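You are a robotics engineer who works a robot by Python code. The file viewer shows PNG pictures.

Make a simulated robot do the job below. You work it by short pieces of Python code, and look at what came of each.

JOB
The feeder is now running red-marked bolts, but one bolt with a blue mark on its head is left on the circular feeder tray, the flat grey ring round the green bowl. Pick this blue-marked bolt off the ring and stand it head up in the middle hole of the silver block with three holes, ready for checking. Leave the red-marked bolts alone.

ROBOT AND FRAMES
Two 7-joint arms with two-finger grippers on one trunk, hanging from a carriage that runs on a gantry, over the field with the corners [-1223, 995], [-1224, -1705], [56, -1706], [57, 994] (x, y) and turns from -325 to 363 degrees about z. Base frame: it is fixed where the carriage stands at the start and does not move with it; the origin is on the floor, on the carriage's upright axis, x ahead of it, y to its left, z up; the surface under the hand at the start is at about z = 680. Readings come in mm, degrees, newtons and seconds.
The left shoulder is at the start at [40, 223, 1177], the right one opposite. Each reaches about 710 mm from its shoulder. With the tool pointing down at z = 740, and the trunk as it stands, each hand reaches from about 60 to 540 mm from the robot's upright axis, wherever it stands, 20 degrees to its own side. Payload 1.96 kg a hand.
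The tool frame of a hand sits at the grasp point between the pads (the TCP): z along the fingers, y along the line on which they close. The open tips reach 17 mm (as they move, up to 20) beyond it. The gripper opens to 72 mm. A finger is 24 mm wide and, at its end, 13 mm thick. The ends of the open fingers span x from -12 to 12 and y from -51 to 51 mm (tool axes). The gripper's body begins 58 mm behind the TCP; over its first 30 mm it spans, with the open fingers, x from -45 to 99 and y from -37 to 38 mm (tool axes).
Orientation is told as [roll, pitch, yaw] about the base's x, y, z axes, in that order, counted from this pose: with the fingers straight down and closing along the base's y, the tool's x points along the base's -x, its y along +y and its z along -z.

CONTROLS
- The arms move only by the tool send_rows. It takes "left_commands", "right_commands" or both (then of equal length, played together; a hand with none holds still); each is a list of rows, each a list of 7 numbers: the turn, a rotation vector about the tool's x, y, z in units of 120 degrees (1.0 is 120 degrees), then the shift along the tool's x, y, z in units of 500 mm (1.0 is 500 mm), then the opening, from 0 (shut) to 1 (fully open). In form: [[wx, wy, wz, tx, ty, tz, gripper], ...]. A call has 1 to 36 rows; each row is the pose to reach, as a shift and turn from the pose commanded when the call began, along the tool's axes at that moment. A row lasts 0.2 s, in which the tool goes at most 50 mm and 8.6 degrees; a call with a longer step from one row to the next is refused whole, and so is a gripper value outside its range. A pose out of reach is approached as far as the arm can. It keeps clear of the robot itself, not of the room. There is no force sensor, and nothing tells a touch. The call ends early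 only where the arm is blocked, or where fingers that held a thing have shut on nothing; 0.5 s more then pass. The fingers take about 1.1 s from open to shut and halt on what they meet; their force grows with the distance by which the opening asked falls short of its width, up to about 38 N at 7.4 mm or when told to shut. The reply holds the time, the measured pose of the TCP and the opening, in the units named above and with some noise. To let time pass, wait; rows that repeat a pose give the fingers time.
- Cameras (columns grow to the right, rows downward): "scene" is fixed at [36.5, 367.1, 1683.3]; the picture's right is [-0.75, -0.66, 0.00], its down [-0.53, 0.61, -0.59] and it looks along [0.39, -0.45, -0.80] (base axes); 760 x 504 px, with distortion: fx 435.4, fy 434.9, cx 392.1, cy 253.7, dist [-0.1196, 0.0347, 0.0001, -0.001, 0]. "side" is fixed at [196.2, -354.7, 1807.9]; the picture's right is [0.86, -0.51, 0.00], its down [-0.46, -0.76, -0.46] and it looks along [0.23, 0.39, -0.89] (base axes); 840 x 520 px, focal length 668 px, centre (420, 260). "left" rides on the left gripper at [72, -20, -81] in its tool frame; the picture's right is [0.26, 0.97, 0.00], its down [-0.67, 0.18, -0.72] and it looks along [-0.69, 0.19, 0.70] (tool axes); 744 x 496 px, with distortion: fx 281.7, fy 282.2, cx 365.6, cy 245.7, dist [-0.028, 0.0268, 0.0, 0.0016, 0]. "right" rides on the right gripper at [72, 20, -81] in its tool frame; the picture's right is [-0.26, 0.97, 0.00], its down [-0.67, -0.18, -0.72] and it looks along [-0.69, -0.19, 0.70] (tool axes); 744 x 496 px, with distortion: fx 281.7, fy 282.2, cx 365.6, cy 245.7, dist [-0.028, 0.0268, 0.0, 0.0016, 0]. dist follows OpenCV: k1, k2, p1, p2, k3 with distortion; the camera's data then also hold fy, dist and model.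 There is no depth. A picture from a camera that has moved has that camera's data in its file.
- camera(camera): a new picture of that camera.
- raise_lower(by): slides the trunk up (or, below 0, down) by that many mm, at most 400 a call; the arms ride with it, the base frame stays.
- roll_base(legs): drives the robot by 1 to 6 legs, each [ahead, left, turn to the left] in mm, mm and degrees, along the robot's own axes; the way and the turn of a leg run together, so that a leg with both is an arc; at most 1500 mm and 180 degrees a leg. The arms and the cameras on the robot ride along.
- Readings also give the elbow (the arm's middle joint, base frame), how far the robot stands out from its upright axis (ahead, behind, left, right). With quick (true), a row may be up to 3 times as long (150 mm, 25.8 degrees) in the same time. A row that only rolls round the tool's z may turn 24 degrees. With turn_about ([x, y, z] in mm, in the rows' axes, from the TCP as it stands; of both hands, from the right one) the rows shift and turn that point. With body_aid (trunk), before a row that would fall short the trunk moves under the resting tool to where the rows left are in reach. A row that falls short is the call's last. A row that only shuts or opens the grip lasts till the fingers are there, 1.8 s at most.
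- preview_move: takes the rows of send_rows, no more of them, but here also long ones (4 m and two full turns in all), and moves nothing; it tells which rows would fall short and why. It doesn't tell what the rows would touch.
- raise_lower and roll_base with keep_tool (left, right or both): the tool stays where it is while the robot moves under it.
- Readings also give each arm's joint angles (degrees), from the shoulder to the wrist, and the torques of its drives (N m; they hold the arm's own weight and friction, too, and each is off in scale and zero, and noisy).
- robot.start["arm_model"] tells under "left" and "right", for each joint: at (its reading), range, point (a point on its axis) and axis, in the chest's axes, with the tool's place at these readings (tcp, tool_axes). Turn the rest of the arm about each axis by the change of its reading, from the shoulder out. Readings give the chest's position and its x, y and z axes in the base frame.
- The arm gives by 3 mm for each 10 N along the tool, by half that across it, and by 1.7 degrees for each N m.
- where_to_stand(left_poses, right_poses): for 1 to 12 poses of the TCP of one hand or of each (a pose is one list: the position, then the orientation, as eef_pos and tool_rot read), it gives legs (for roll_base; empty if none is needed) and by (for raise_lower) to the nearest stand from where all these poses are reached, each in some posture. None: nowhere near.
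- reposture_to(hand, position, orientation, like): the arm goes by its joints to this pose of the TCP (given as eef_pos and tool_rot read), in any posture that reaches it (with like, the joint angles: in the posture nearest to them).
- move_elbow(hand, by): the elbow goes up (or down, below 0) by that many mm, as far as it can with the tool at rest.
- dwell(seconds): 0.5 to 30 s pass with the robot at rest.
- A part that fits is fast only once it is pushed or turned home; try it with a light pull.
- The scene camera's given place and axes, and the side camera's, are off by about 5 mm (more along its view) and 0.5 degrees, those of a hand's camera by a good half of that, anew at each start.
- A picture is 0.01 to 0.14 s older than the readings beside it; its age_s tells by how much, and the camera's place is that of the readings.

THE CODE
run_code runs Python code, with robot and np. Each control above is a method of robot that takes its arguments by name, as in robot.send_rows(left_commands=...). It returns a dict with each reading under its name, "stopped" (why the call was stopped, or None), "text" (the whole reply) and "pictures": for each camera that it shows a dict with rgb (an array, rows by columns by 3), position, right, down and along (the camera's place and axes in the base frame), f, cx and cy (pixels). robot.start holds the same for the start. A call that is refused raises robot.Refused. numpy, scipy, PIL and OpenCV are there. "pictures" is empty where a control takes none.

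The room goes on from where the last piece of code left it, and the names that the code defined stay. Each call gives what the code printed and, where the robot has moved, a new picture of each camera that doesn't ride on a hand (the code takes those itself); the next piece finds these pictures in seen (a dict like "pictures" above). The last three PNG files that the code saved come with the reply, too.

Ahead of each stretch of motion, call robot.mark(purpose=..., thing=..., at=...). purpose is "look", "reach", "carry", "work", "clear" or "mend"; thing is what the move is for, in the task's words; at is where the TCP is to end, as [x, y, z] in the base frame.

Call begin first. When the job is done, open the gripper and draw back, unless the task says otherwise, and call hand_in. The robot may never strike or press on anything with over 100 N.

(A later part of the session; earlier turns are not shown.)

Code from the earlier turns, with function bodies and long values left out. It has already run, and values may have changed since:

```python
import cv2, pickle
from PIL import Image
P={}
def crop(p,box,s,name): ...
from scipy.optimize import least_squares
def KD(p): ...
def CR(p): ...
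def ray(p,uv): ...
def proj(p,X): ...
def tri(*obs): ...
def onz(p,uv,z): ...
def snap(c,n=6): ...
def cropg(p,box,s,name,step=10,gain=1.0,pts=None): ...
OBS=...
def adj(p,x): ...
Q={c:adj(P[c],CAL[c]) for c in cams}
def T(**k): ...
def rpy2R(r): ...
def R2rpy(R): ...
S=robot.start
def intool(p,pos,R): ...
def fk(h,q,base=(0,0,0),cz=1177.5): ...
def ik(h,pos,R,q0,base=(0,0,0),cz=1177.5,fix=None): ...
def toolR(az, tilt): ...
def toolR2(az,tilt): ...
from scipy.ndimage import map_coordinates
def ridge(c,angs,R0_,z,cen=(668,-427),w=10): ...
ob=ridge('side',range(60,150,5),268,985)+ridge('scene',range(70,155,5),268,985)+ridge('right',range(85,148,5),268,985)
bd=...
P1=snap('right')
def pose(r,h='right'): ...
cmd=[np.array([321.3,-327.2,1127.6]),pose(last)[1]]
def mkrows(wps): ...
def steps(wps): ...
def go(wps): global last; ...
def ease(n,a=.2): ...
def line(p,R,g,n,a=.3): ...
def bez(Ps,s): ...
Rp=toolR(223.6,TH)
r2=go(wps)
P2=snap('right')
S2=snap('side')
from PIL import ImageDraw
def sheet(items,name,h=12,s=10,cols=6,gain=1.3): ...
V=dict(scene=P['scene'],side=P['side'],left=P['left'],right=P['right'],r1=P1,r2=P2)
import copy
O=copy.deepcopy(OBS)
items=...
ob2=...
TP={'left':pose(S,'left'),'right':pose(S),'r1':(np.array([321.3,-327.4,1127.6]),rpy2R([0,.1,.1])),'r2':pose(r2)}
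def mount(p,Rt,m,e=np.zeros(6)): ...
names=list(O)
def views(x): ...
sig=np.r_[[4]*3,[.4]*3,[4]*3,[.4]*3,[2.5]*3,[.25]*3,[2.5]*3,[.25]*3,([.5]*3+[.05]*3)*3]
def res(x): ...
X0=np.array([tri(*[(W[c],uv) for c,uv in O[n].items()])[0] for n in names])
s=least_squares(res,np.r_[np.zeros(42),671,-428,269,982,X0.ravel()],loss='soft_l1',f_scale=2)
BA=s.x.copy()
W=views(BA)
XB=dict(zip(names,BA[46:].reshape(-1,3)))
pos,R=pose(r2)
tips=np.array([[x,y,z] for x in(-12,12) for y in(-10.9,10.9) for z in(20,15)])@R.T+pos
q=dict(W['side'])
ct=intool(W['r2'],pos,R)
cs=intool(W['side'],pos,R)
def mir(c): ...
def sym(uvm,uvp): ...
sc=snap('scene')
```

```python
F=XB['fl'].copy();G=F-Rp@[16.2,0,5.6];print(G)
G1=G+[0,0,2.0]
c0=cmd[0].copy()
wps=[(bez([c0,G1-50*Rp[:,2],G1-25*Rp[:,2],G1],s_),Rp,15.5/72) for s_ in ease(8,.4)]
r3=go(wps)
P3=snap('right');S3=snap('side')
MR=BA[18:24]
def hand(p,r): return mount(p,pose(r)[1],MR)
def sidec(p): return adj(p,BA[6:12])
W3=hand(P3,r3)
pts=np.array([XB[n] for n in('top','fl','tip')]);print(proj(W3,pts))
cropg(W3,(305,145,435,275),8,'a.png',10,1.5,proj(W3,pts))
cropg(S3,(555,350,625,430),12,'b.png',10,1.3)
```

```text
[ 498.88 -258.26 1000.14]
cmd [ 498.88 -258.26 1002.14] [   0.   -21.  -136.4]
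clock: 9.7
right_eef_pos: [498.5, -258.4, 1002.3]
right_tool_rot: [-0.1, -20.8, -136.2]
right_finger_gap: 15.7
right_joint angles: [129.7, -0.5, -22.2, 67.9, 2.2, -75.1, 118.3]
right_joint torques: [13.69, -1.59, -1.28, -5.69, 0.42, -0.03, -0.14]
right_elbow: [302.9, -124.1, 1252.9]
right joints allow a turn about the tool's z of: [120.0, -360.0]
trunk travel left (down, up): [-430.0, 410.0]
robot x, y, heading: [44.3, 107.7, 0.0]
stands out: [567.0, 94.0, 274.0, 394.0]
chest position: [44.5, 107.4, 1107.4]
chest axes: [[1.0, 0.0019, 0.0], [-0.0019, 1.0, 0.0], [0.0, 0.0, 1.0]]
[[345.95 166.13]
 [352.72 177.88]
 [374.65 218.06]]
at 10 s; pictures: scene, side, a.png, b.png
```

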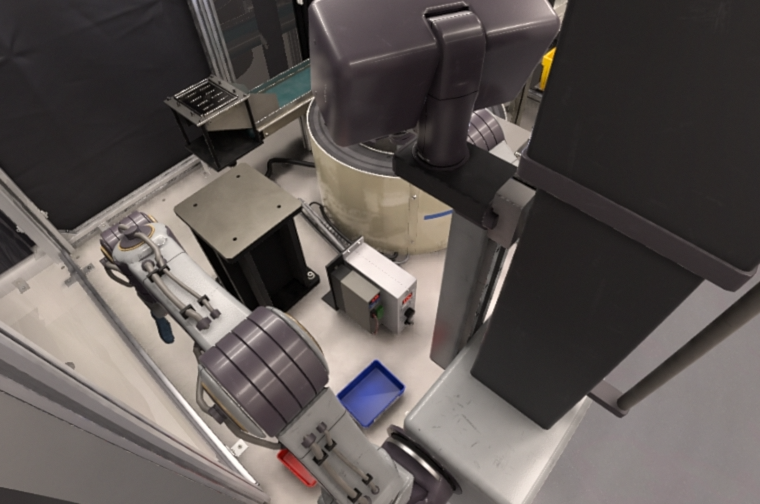

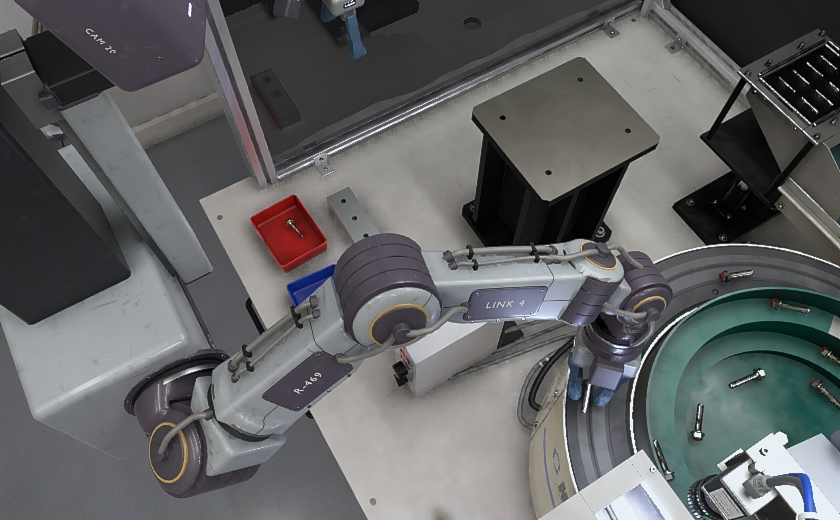

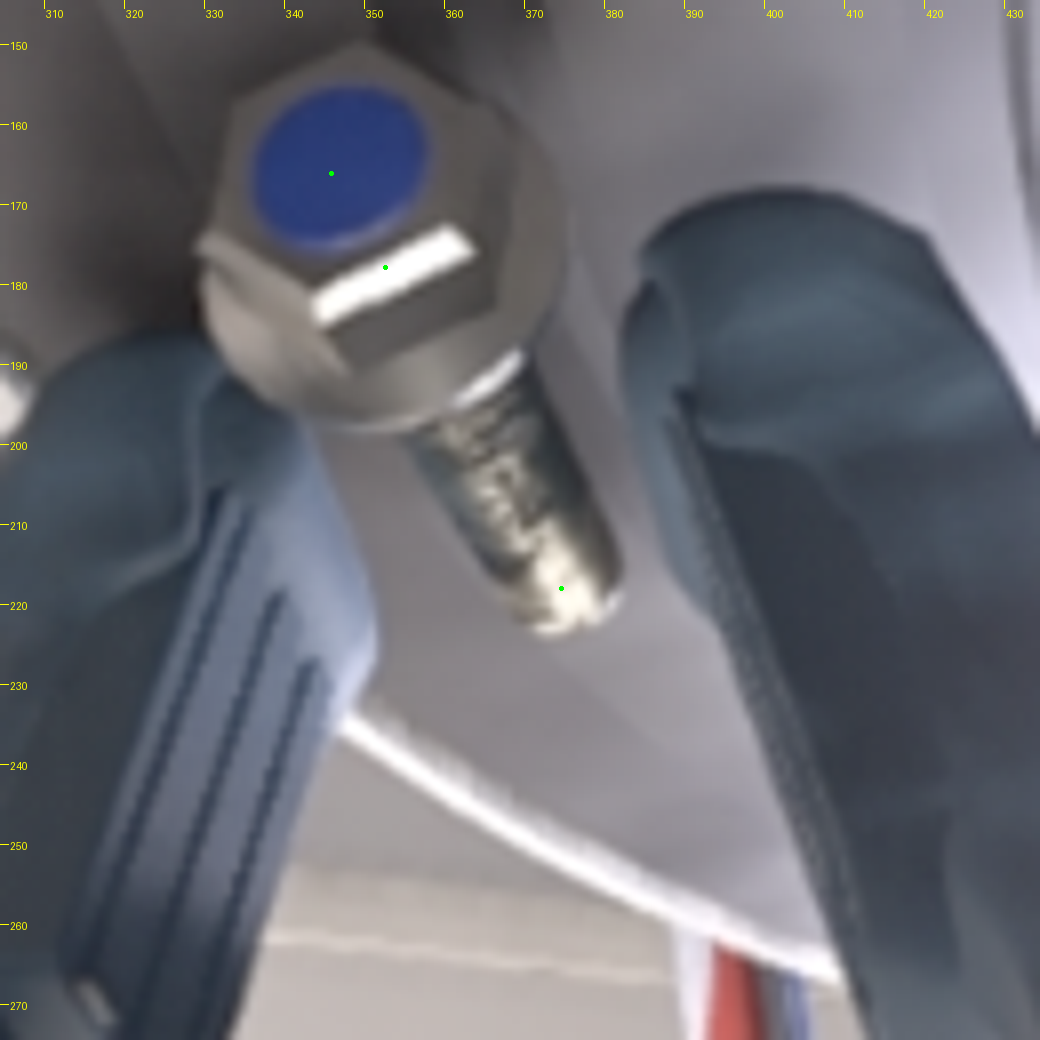

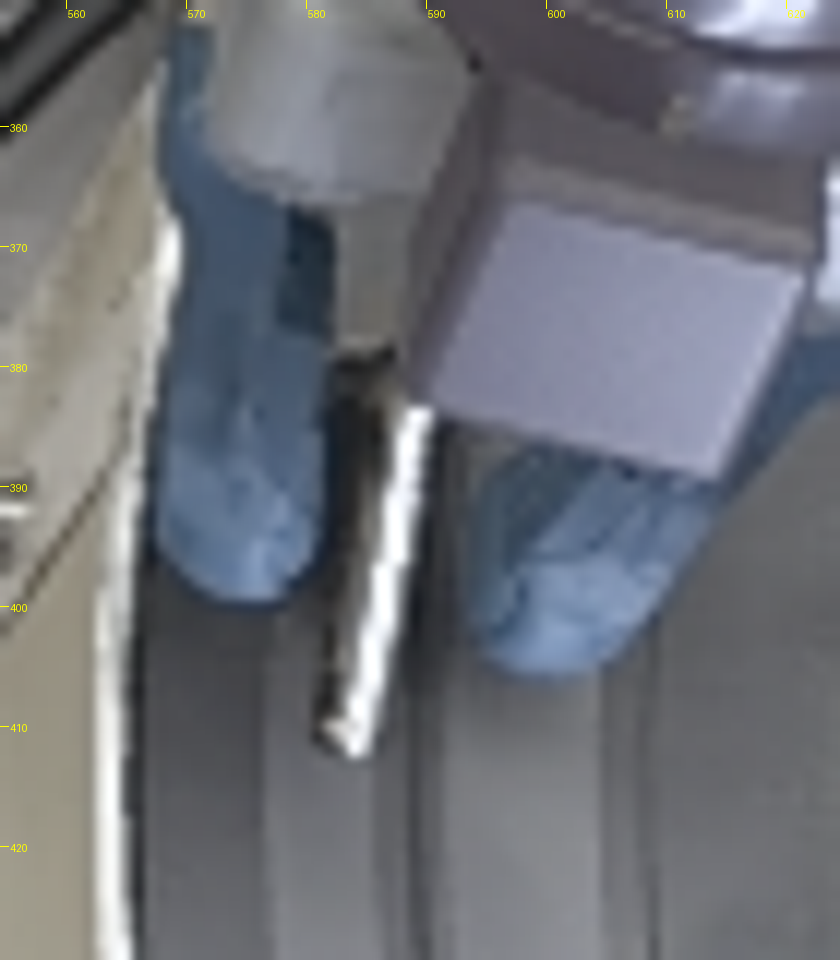

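```python
G2=G+[0,0,-.2]
r4=go([(G2+[0,0,.6],Rp,15.5/72),(G2,Rp,15.5/72),(G2,Rp,0)])
P4=snap('right');S4=snap('side');W4=hand(P4,r4)
cropg(W4,(305,145,435,275),8,'a.png',10,1.5,proj(W4,pts))
cropg(S4,(555,350,625,430),12,'b.png',10,1.3)
```

```text
cmd [ 498.88 -258.26  999.94] [   0.   -21.  -136.4]
clock: 11.0
right_eef_pos: [499.7, -259.8, 1000.9]
right_tool_rot: [-0.1, -20.8, -136.2]
right_finger_gap: 7.8
right_joint angles: [129.3, -0.4, -22.2, 67.8, 2.3, -74.8, 118.3]
right_joint torques: [13.93, -1.87, -1.39, -5.82, 0.36, -0.11, -0.12]
right_elbow: [301.1, -121.4, 1253.2]
right joints allow a turn about the tool's z of: [120.0, -360.0]
trunk travel left (down, up): [-430.0, 410.0]
robot x, y, heading: [44.3, 107.7, 0.0]
stands out: [567.0, 94.0, 274.0, 395.0]
chest position: [44.5, 107.3, 1107.4]
chest axes: [[1.0, 0.0019, 0.0], [-0.0019, 1.0, 0.0], [0.0, 0.0, 1.0]]
at 11 s; pictures: scene, side, a.png, b.png
```

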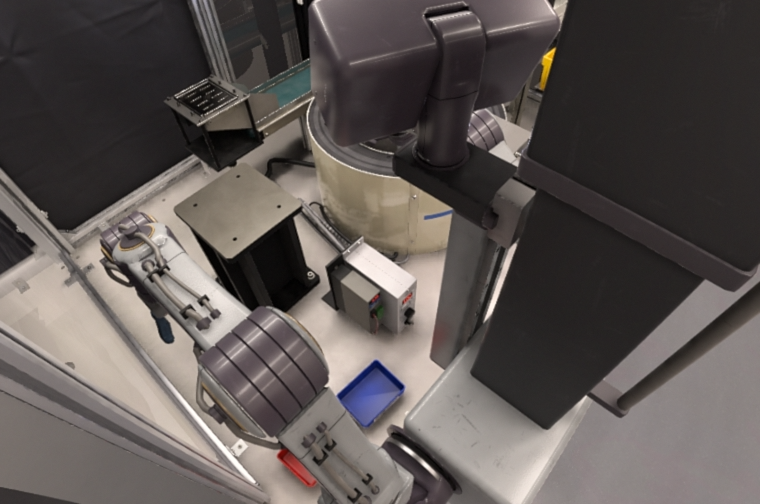

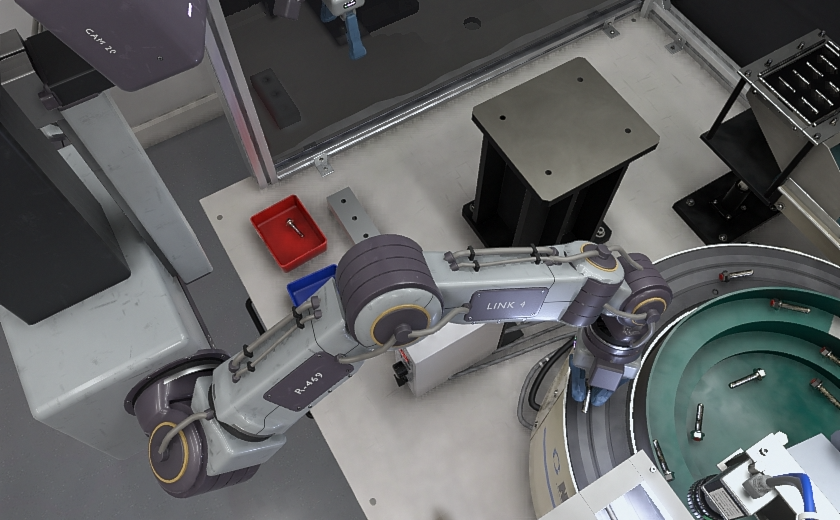

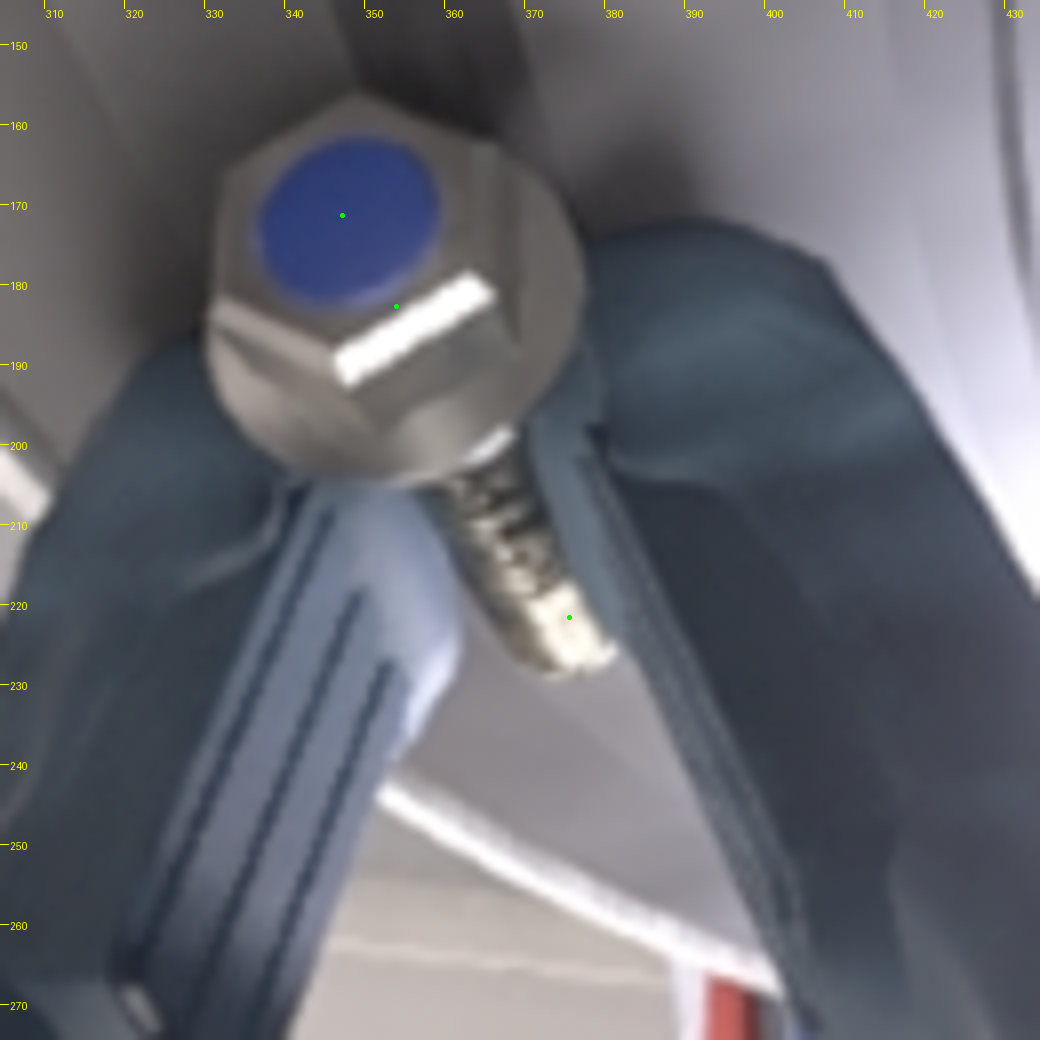

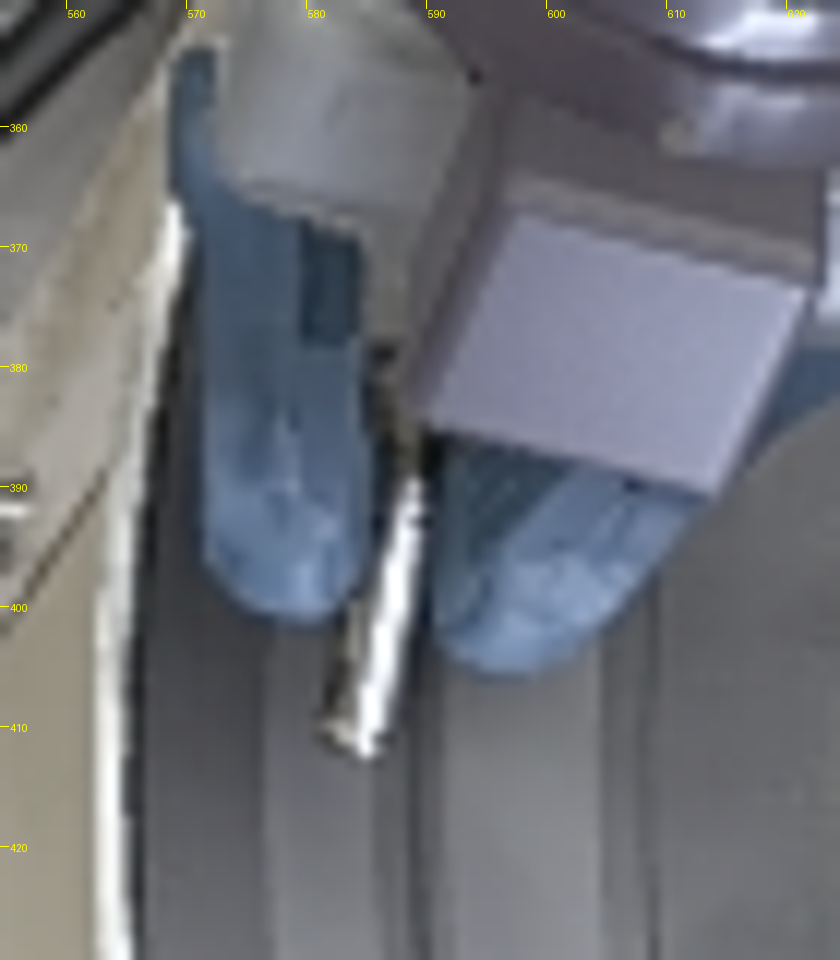

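```python
tip_t=np.array([-19,0,23.]);HO=np.array([427.4,274.7,710.])
Rq=toolR(216,-63.5);print(Rq.T@[0,0,1])
Hq=HO+[0,0,45]-Rq@tip_t;print(Hq)
c0=cmd[0].copy()
ctrl=[c0,c0+[0,0,130],[480,-150,1040],[440,140,1010],Hq+[0,0,150],Hq]
ss=np.linspace(0,1,600);C=np.array([bez(ctrl,t) for t in ss]);L=np.r_[0,np.cumsum(np.linalg.norm(np.diff(C,axis=0),axis=1))];print(L[-1])
wps=[];q=np.array(r4['right_joint angles'])
for s_ in ease(28,.3):
    p=np.array([np.interp(s_*L[-1],L,C[:,k]) for k in range(3)])
    w=np.clip((s_-.04)/.92,0,1);w=w*w*(3-2*w)
    Rw=toolR(223.6-7.6*w,21-84.5*w);wps.append((p,Rw,0))
    q,e=ik('right',p,Rw,q,(44.5,107.3,.1),1107.4);pp=fk('right',q,(44.5,107.3,.1),1107.4)[2]
    seg=np.r_[np.linspace(pp[3],pp[4],20),np.linspace(pp[4],pp[5],5),np.linspace(pp[5],p,10)]
    print(p.round(),round(21-84.5*w),q.round(),round(e,1),round(bd([345,-85,680],[525,40,885])))
print(steps(wps));print(robot.preview_move(right_commands=mkrows(wps))['text'])
```

```text
[ 0.89  0.   -0.45]
[417.61 267.58 782.27]
693.6119923787456
[ 499. -258. 1002.] 21 [130.  -1. -22.  68.   2. -75. 118.] 0.0 209
[ 499. -258. 1008.] 21 [130.  -1. -22.  68.   2. -76. 118.] 0.0 213
[ 499. -257. 1019.] 21 [131.  -1. -23.  67.   3. -77. 117.] 0.0 218
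[ 498. -254. 1033.] 21 [133.  -2. -23.  67.   3. -79. 117.] 0.0 225
[ 496. -244. 1049.] 21 [135.  -2. -21.  67.   6. -81. 116.] 0.0 228
[ 493. -224. 1059.] 20 [138.  -4. -19.  70.   6. -82. 118.] 0.0 223
[ 489. -197. 1062.] 18 [141.  -5. -15.  74.   4. -80. 122.] 0.0 209
[ 484. -166. 1059.] 15 [145.  -6. -10.  79.   2. -77. 129.] 0.0 192
[ 479. -131. 1054.] 10 [149.  -6.  -5.  84.  -1. -72. 136.] 0.0 175
[ 474.  -97. 1046.] 5 [152.  -5.  -1.  90.  -4. -65. 143.] 0.0 161
[ 469.  -63. 1037.] -1 [155.  -5.   4.  96.  -6. -57. 149.] 0.0 152
[ 464.  -30. 1027.] -7 [157.  -5.   8. 102.  -8. -48. 155.] 0.0 142
[ 459.    4. 1017.] -14 [158.  -6.  12. 107.  -9. -37. 159.] 0.0 132
[ 454.   37. 1005.] -21 [159.  -7.  16. 112. -10. -26. 163.] 0.0 120
[449.  69. 993.] -28 [158. -10.  19. 116. -10. -13. 167.] 0.0 112
[444. 102. 979.] -35 [157. -14.  23. 118.  -9.  -1. 172.] 0.0 113
[439. 133. 964.] -42 [154. -17.  29. 119.  -4.  12. 176.] 0.0 122
[434. 164. 947.] -48 [148. -19.  35. 118.   5.  22. 180.] 0.0 137
[430. 193. 927.] -53 [138. -20.  42. 115.  17.  32. 181.] 0.0 146
[426. 219. 904.] -57 [125. -20.  47. 109.  28.  41. 179.] 0.0 145
[422. 239. 879.] -60 [113. -21.  50. 103.  32.  48. 172.] 0.0 142
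[420. 252. 856.] -62 [104. -21.  49.  98.  30.  54. 165.] 0.0 141
[419. 260. 834.] -63 [ 97. -21.  48.  93.  25.  56. 157.] 0.0 140
[418. 265. 816.] -63 [ 92. -21.  46.  90.  20.  58. 151.] 0.0 130
[418. 267. 801.] -64 [ 89. -21.  44.  87.  16.  58. 147.] 0.0 118
[418. 267. 791.] -64 [ 87. -22.  42.  85.  14.  58. 146.] 0.0 112
[418. 268. 784.] -64 [ 86. -23.  41.  84.  13.  57. 147.] 0.0 109
[418. 268. 782.] -64 [ 86. -23.  41.  83.  12.  57. 146.] 0.0 107
(np.float64(35.35311053522037), np.float64(7.021800656126241))
every row is in reach
at 11 s; pictures: scene, side
```

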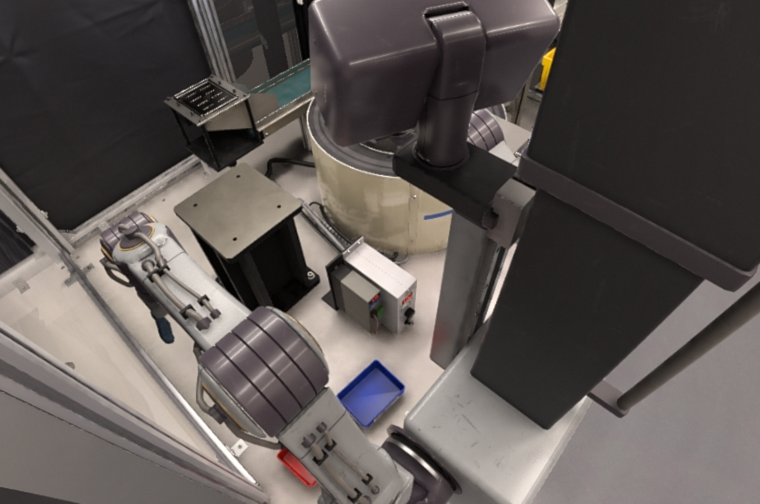

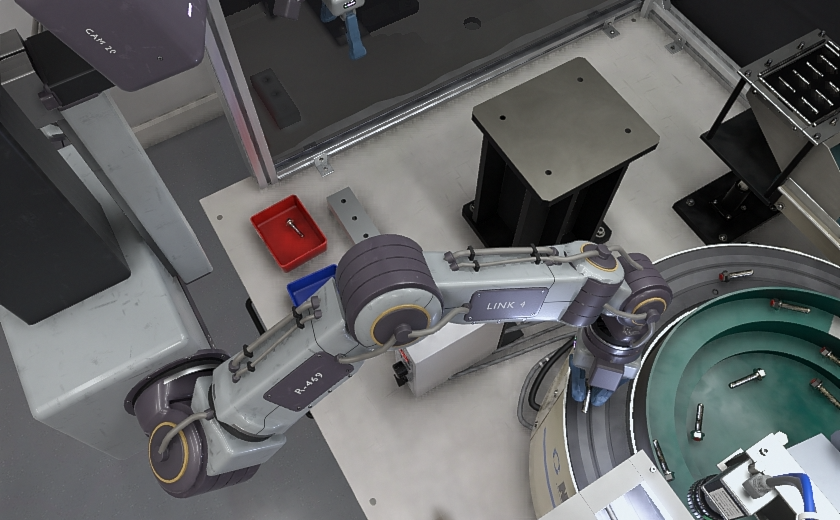

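```python
AZ=220;Rq=toolR(AZ,-63.5);Hq=HO+[0,0,45]-Rq@tip_t
ctrl=[c0,c0+[0,0,130],[480,-150,1040],[440,140,1000],Hq+[0,0,140],Hq]
C=np.array([bez(ctrl,t) for t in ss]);L=np.r_[0,np.cumsum(np.linalg.norm(np.diff(C,axis=0),axis=1))]
wps=[]
for s_ in ease(28,.3):
    p=np.array([np.interp(s_*L[-1],L,C[:,k]) for k in range(3)])
    w=np.clip((s_-.04)/.92,0,1);w=w*w*(3-2*w)
    wps.append((p,toolR(223.6-(223.6-AZ)*s_**3,21-84.5*w),0))
pv=robot.preview_move(right_commands=mkrows(wps))['text'];print(steps(wps),pv)
if pv.startswith('every row is in reach'):
    robot.mark(purpose='carry',thing='blue-marked bolt',at=[float(v) for v in Hq-[0,0,55]])
    r5=go(wps)
    P5=snap('right',8);S5=snap('side');W5=hand(P5,r5)
    hp=np.array([XB[n] for n in('h1','h2','h3','c+-','c++','c-+','c--')]);print(proj(W5,hp))
    cropg(W5,(0,0,744,496),2,'a.png',50,1.1,proj(W5,hp))
    cropg(W5,(305,125,435,255),8,'b.png',10,1.2,proj(W5,hp))
```

```text
(np.float64(35.08509067578008), np.float64(6.995258063914986)) every row is in reach
cmd [418.13 266.92 782.27] [   0.    63.5 -140. ]
clock: 17.2
right_eef_pos: [418.9, 267.0, 782.5]
right_tool_rot: [0.6, 63.6, -139.2]
right_finger_gap: 7.8
right_joint angles: [82.2, -15.6, 42.9, 84.4, -2.6, 54.5, 124.9]
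right_joint torques: [10.18, -0.72, 5.8, -1.67, -1.24, 0.56, -0.16]
right_elbow: [325.7, -28.3, 1053.3]
right joints allow a turn about the tool's z of: [170.0, -310.0]
trunk travel left (down, up): [-430.0, 410.0]
robot x, y, heading: [44.3, 107.7, 0.0]
stands out: [479.0, 94.0, 274.0, 285.0]
chest position: [44.5, 107.3, 1106.9]
chest axes: [[1.0, 0.0019, 0.0], [-0.0019, 1.0, 0.0], [0.0, 0.0, 1.0]]
[[455.58 286.43]
 [389.98 249.21]
 [334.65 217.67]
 [519.67 271.54]
 [327.57 174.2 ]
 [288.5  231.57]
 [475.46 350.26]]
at 17 s; pictures: scene, side, a.png, b.png
```

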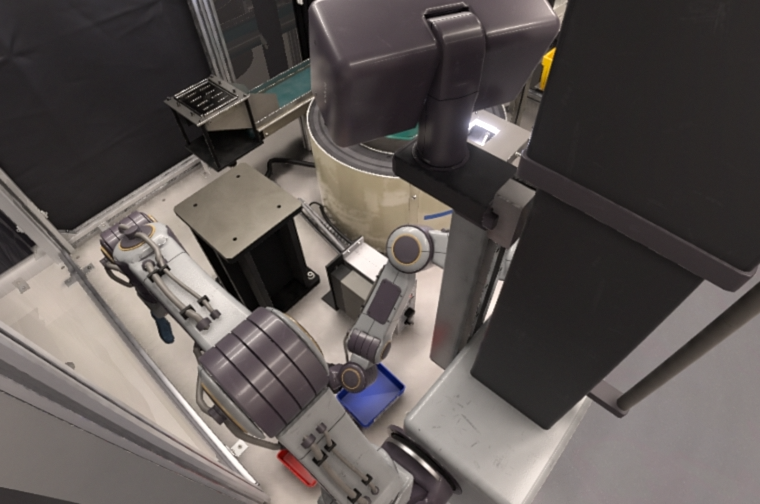

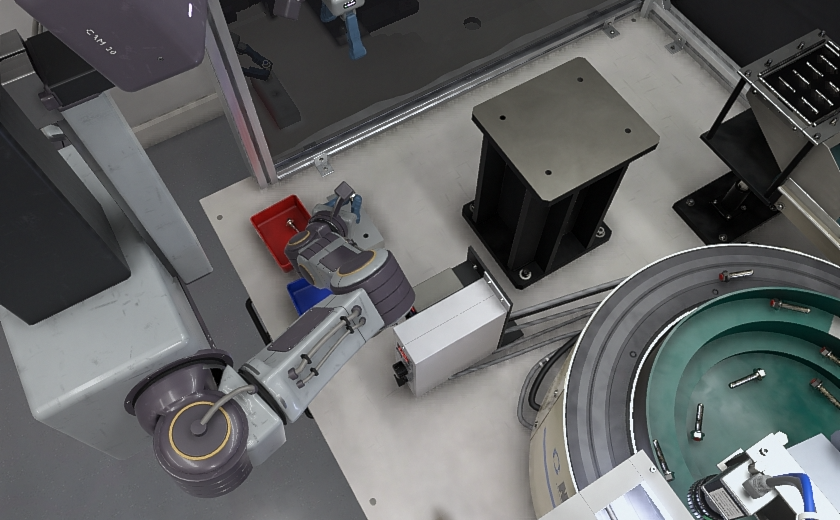

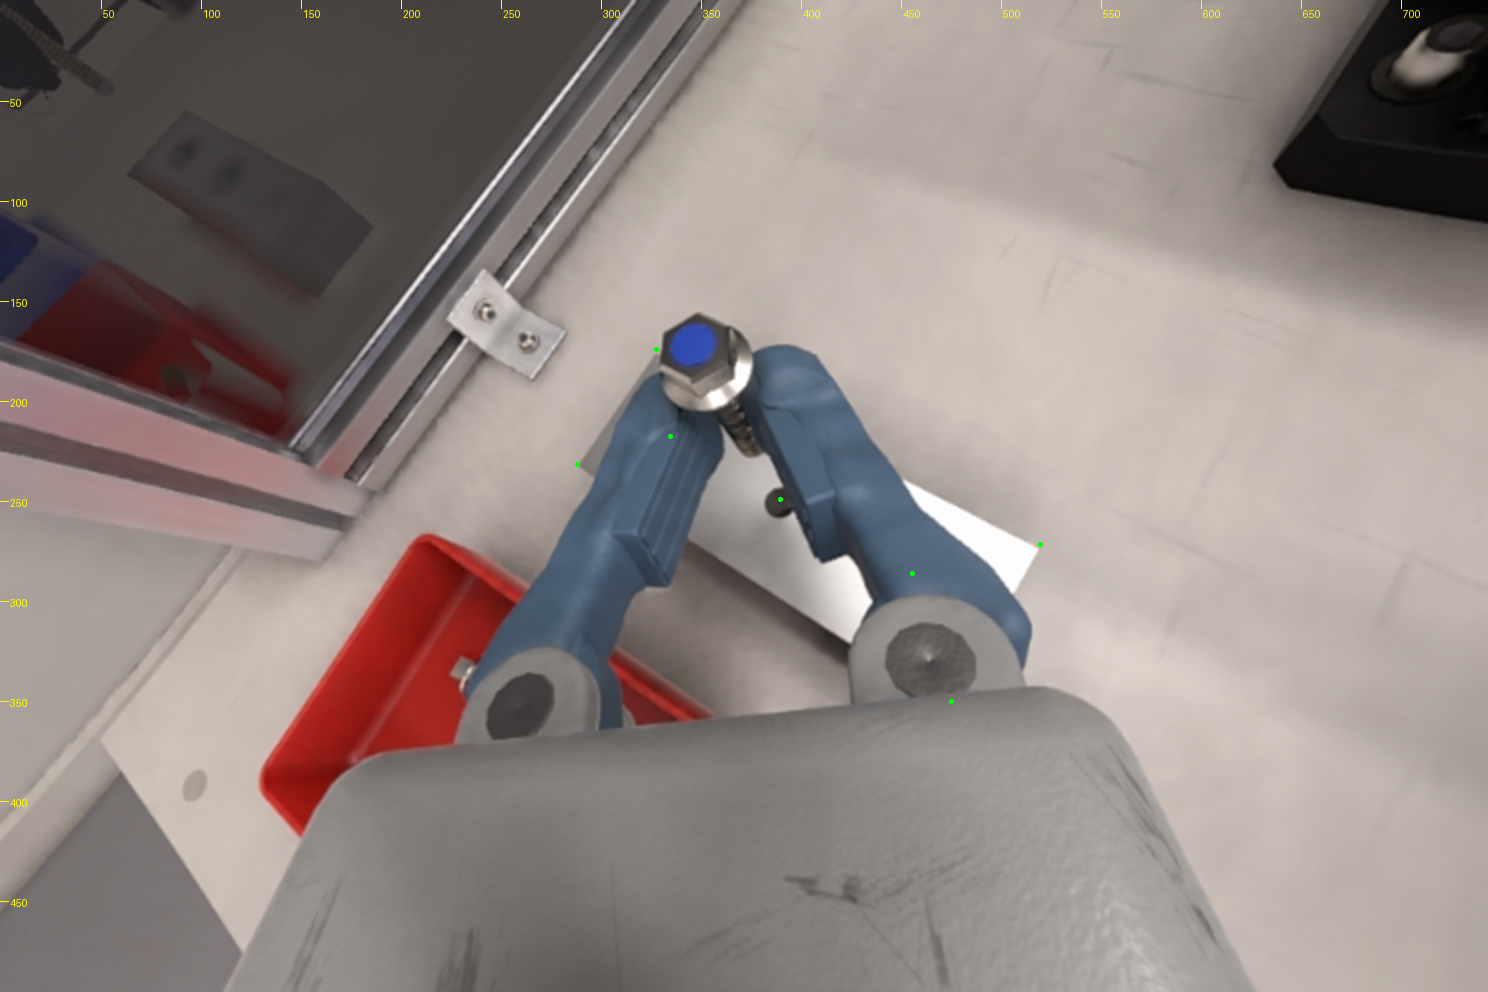

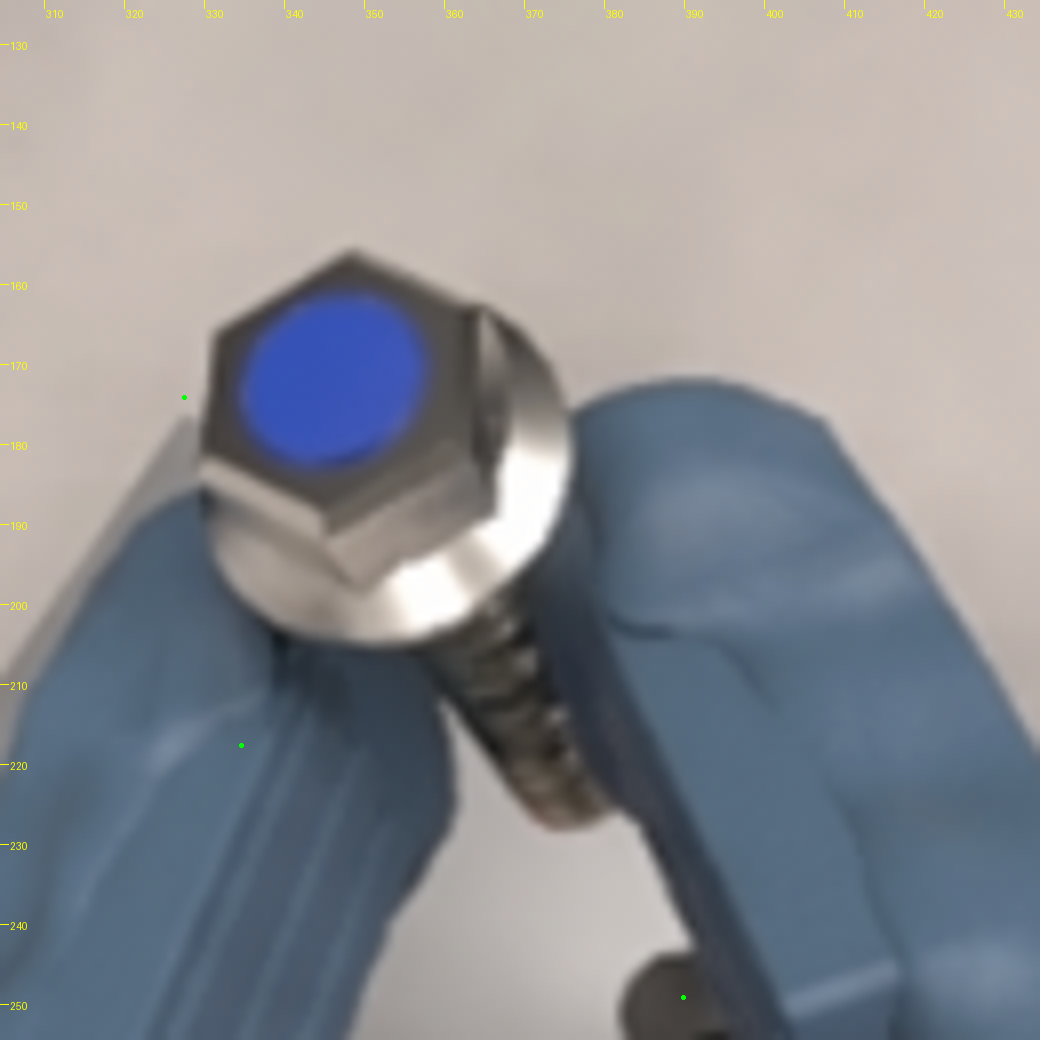

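```python
def edge(img,p,n,w=4,sign=0):
    t=np.arange(-w,w+.01,.1);n=np.array(n)/np.linalg.norm(n);tg=np.array([-n[1],n[0]])
    v=np.mean([map_coordinates(img,[p[1]+t*n[1]+k*tg[1],p[0]+t*n[0]+k*tg[0]],order=3,prefilter=False) for k in(-.5,0,.5)],0)
    g=np.gradient(v);g=np.abs(g) if sign==0 else g*sign;i=g.argmax();m=(np.abs(t-t[i])<1.3);ww=np.clip(g-.5*g[i],0,None)*m
    return np.array(p)+n*(t*ww).sum()/ww.sum()
def dot(p,c,r):
    a=p['rgb'].astype(float);b=a[...,2]-a[...,0];E=[]
    for an in np.radians(np.arange(0,360,10)):
        n=np.array([np.cos(an),np.sin(an)]);E.append(edge(b,np.array(c)+r*n,n,4,-1))
    return np.array(E)
def circres(cam,E,Cc,nrm,rad):
    out=[]
    for uv in E:
        o,d=ray(cam,uv);X=o+d*((Cc-o)@nrm)/(d@nrm);out.append(np.linalg.norm(X-Cc)-rad)
    return np.array(out)
ub=XB['top']-XB['tip'];print(np.linalg.norm(ub));ub/=np.linalg.norm(ub)
E2=dot(P2,(356.5,84.7),6.5);E3=dot(P3,(347,165),10.5);E4=dot(P4,(348,172),11);E5=dot(P5,(346,171.7),11)
for cam,E in[(W['r2'],E2),(W3,E3),(W4,E4)]:
    s=least_squares(lambda x:np.r_[circres(cam,E,x[:3],ub,x[3]),.01*(x[:3]-XB['top'])],np.r_[XB['top'],4.2]);print(s.x,s.fun.std(),np.linalg.norm(s.x[:3]-cam['position']),s.x[3]/np.linalg.norm(s.x[:3]-cam['position'])*1000)
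s=least_squares(lambda x:circres(W5,E5,x[:3],np.array([0,0,1.]),4.2),HO+[0,0,93]);print(s.x,s.fun.std(),np.linalg.norm(s.x-W5['position']))
g5=P5['rgb'].mean(2)
def seg(img,a,b,n=8,w=3):
    a=np.array(a,float);b=np.array(b,float);d=b-a;return np.array([edge(img,a+d*t,[-d[1],d[0]],w) for t in np.linspace(0,1,n)])
ED={'x+':seg(g5,(458,242),(515,270),12),'y-':seg(g5,(517.5,276),(508,292),6),'x-':np.r_[seg(g5,(346,271.5),(420,318.5),14),seg(g5,(291,234.5),(296,237.7),3,2)],'y+':seg(g5,(291,229),(326,178.5),12,1.6)}
EH=np.array([edge(g5,np.array([389.3,251])+7.4*np.array([np.cos(a),np.sin(a)]),[np.cos(a),np.sin(a)],2.5,1) for a in np.radians(np.arange(50,270,12))])
def blockres(x,cam,ED,EH):
    c,sn=np.cos(np.radians(x[3])),np.sin(np.radians(x[3]));r=[]
    for k,E in ED.items():
        for uv in E:
            d=onz(cam,uv,x[2])-x[:3];l=np.array([c*d[0]+sn*d[1],-sn*d[0]+c*d[1]])
            r.append({'x+':l[0]-25,'x-':-l[0]-25,'y+':l[1]-70,'y-':-l[1]-70}[k]-x[5])
    return np.r_[r,circres(cam,EH,x[:3],np.array([0,0,1.]),x[4]),.3*x[5]]
sb=least_squares(blockres,np.r_[HO,0,5,0],args=(W5,ED,EH),loss='soft_l1',f_scale=.2);print('block',sb.x,sb.fun.std())
allp=np.r_[np.concatenate(list(ED.values())),EH,E5]
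cropg(W5,(275,145,535,335),5,'a.png',10,1.2,allp)
cropg(W5,(350,200,400,262),16,'b.png',5,1.5)
cropg(S5,(325,175,385,245),14,'c.png',5,1.4)
```

```text
47.99652689782424
[ 525.33 -236.38 1008.46    3.44] 0.09828292500156402 147.9679227947224 23.219846195510502
[ 521.11 -240.12  996.34    3.48] 0.048891625257068125 88.03384614559435 39.4960827842588
[ 521.05 -240.    996.74    3.55] 0.04935389332021968 87.1368833922687 40.77158484626238
[429.05 278.56 797.25] 0.04378812664965252 102.36366972453236
block [426.61 274.55 709.82  -0.28   4.98   0.27] 0.05683181731790516
at 17 s; pictures: a.png, b.png, c.png
```

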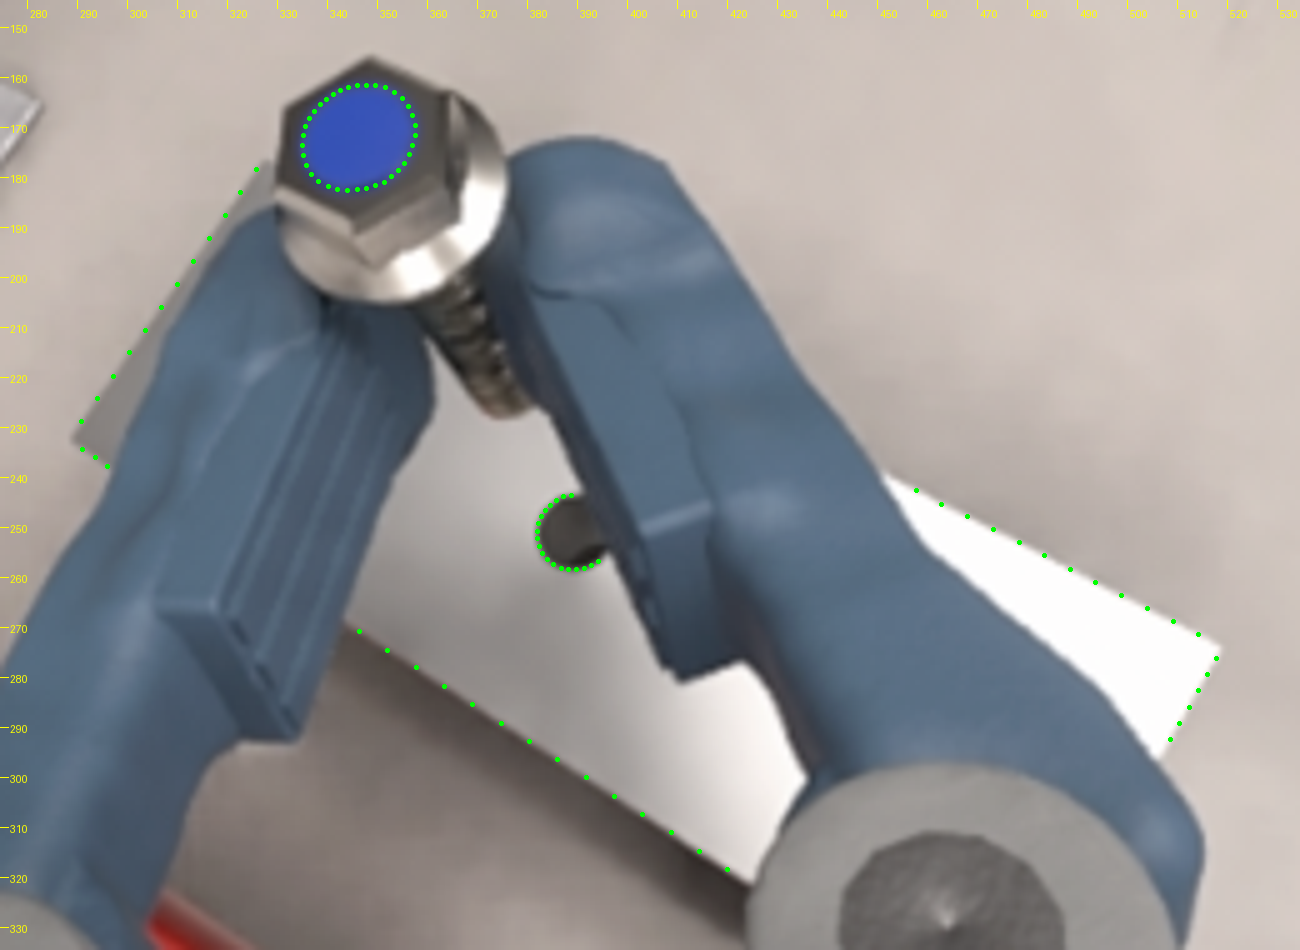

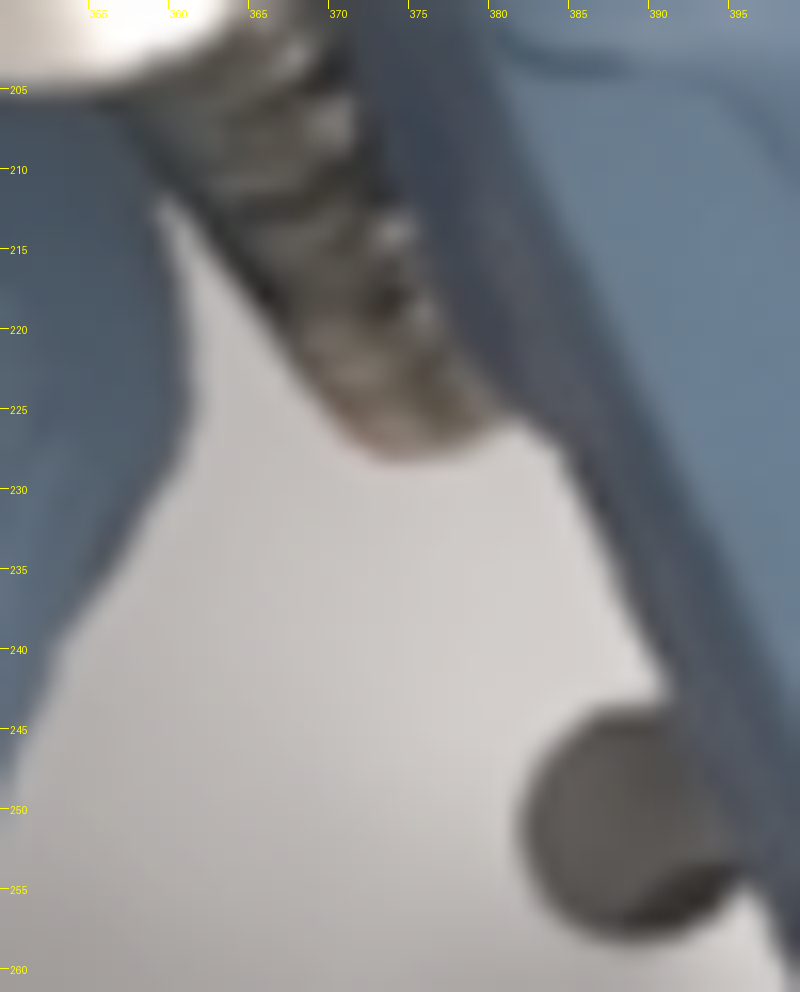

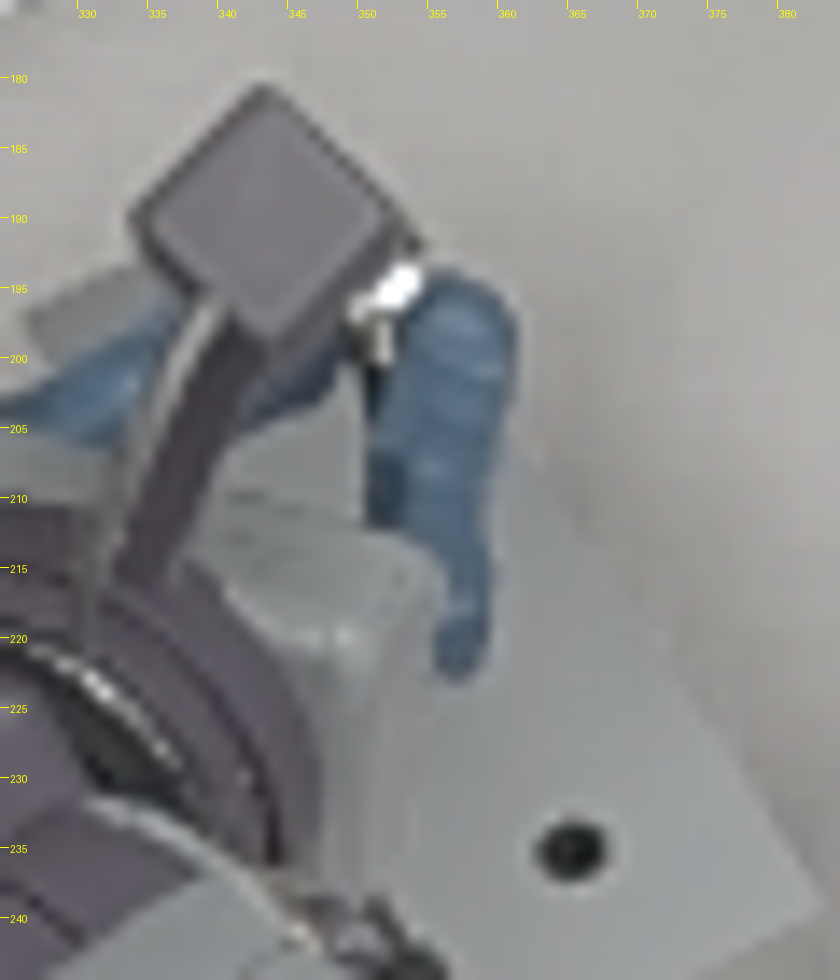

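```python
cropg(W5,(0,0,200,160),7,'a.png',10,2.0)
a=W5['rgb'][0:70,0:90].astype(float);a=np.clip((a-30)*5,0,255).astype(np.uint8);cropg(dict(rgb=a),(0,0,90,70),13,'b.png',5)
def arc(img,c,rx,ry,angs,w=2,sign=0):
    return np.array([edge(img,np.array(c)+[rx*np.cos(a),ry*np.sin(a)],[np.cos(a),np.sin(a)],w,sign) for a in np.radians(angs)])
def near(img,ptsl,c,w=1.6,sign=0): return np.array([edge(img,p,np.array(p)-c,w,sign) for p in ptsl])
EF5=near(g5,[(368,164.8),(371,167.8),(374,172),(376,179),(375.5,185),(373,191.5),(368,198),(362,202.3),(356,204.6),(350,205.3),(344,204.3),(338,201.5),(333.5,197)],(352.5,183))
ES5=seg(g5,(361.3,213.5),(369.3,224.3),7,2)
ET5=near(g5,[(371,226.7),(372.5,227.8),(374,228.3),(375.5,228.3),(377,228.1),(378.5,227.5),(380,226.7)],(375,220),2,1)
def silres(cam,E,Fp,ax,prof):
    out=[]
    for uv in E:
        o,d=ray(cam,uv);out.append(min(np.linalg.norm(o+d*((Fp-ax*s-o)@ax)/(d@ax)-(Fp-ax*s))-r for s,r in prof))
    return np.array(out)
def axv(x): a=np.array([x[0],x[1],1.]);return a/np.linalg.norm(a)
print('P3 dist',np.linalg.norm(XB['top']-W3['position']),np.linalg.norm(XB['top']-W['r2']['position']),tri((W['r2'],E2.mean(0)),(W3,E3.mean(0))))
for rd in(3.86,3.9,4.0):
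    def f(x):
        ax=axv(x[3:5]);Fp=x[:3];rf,rs,sd=x[5:8]
        return np.r_[circres(W5,E5,Fp+sd*ax,ax,rd),silres(W5,EF5,Fp,ax,[(0,rf),(-1,rf)]),silres(W5,ES5,Fp,ax,[(s,rs) for s in np.linspace(5,39,35)]),silres(W5,ET5,Fp,ax,[(39,rs),(40,rs-1)]),.1*(sd-8.2),.3*(rs-4)]
    s=least_squares(f,[427,275,795,0,0,8.5,4,8.2]);ax=axv(s.x[3:5])
    print(rd,'F',s.x[:3],'tilt',np.degrees(ax[:2]),'dims',s.x[5:],'tip',s.x[:3]-40*ax,s.fun.std())
    top=s.x[:3]+8*ax;hx=np.array([(lambda o,d:o+d*((top-o)@ax)/(d@ax))(*ray(W5,uv)) for uv in[(348.7,155.5),(363.5,163),(361.3,179.3),(344.8,188.8),(329.8,181),(331.3,165.6)]]);print(np.linalg.norm(hx-top,axis=1))
```

```text
P3 dist 97.65034330975038 170.30130523575448 (array([ 513.55, -244.29,  989.01]), array([0.07, 0.07]))
3.86 F [426.99 274.72 795.9 ] tilt [-1.53 -0.31] dims [8.28 3.52 7.53] tip [428.06 274.94 755.91] 0.05078252950346198
[5.78 6.33 6.37 6.23 6.03 5.79]
3.9 F [427.22 275.13 795.17] tilt [-1.44 -0.14] dims [8.35 3.54 7.58] tip [428.23 275.22 755.18] 0.05104583688973814
[5.87 6.38 6.41 6.27 6.09 5.89]
4.0 F [427.81 276.14 793.36] tilt [-1.22  0.3 ] dims [8.53 3.61 7.69] tip [428.67 275.93 753.37] 0.0525885443744414
[6.11 6.52 6.51 6.37 6.24 6.13]
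at 17 s; pictures: a.png, b.png
```

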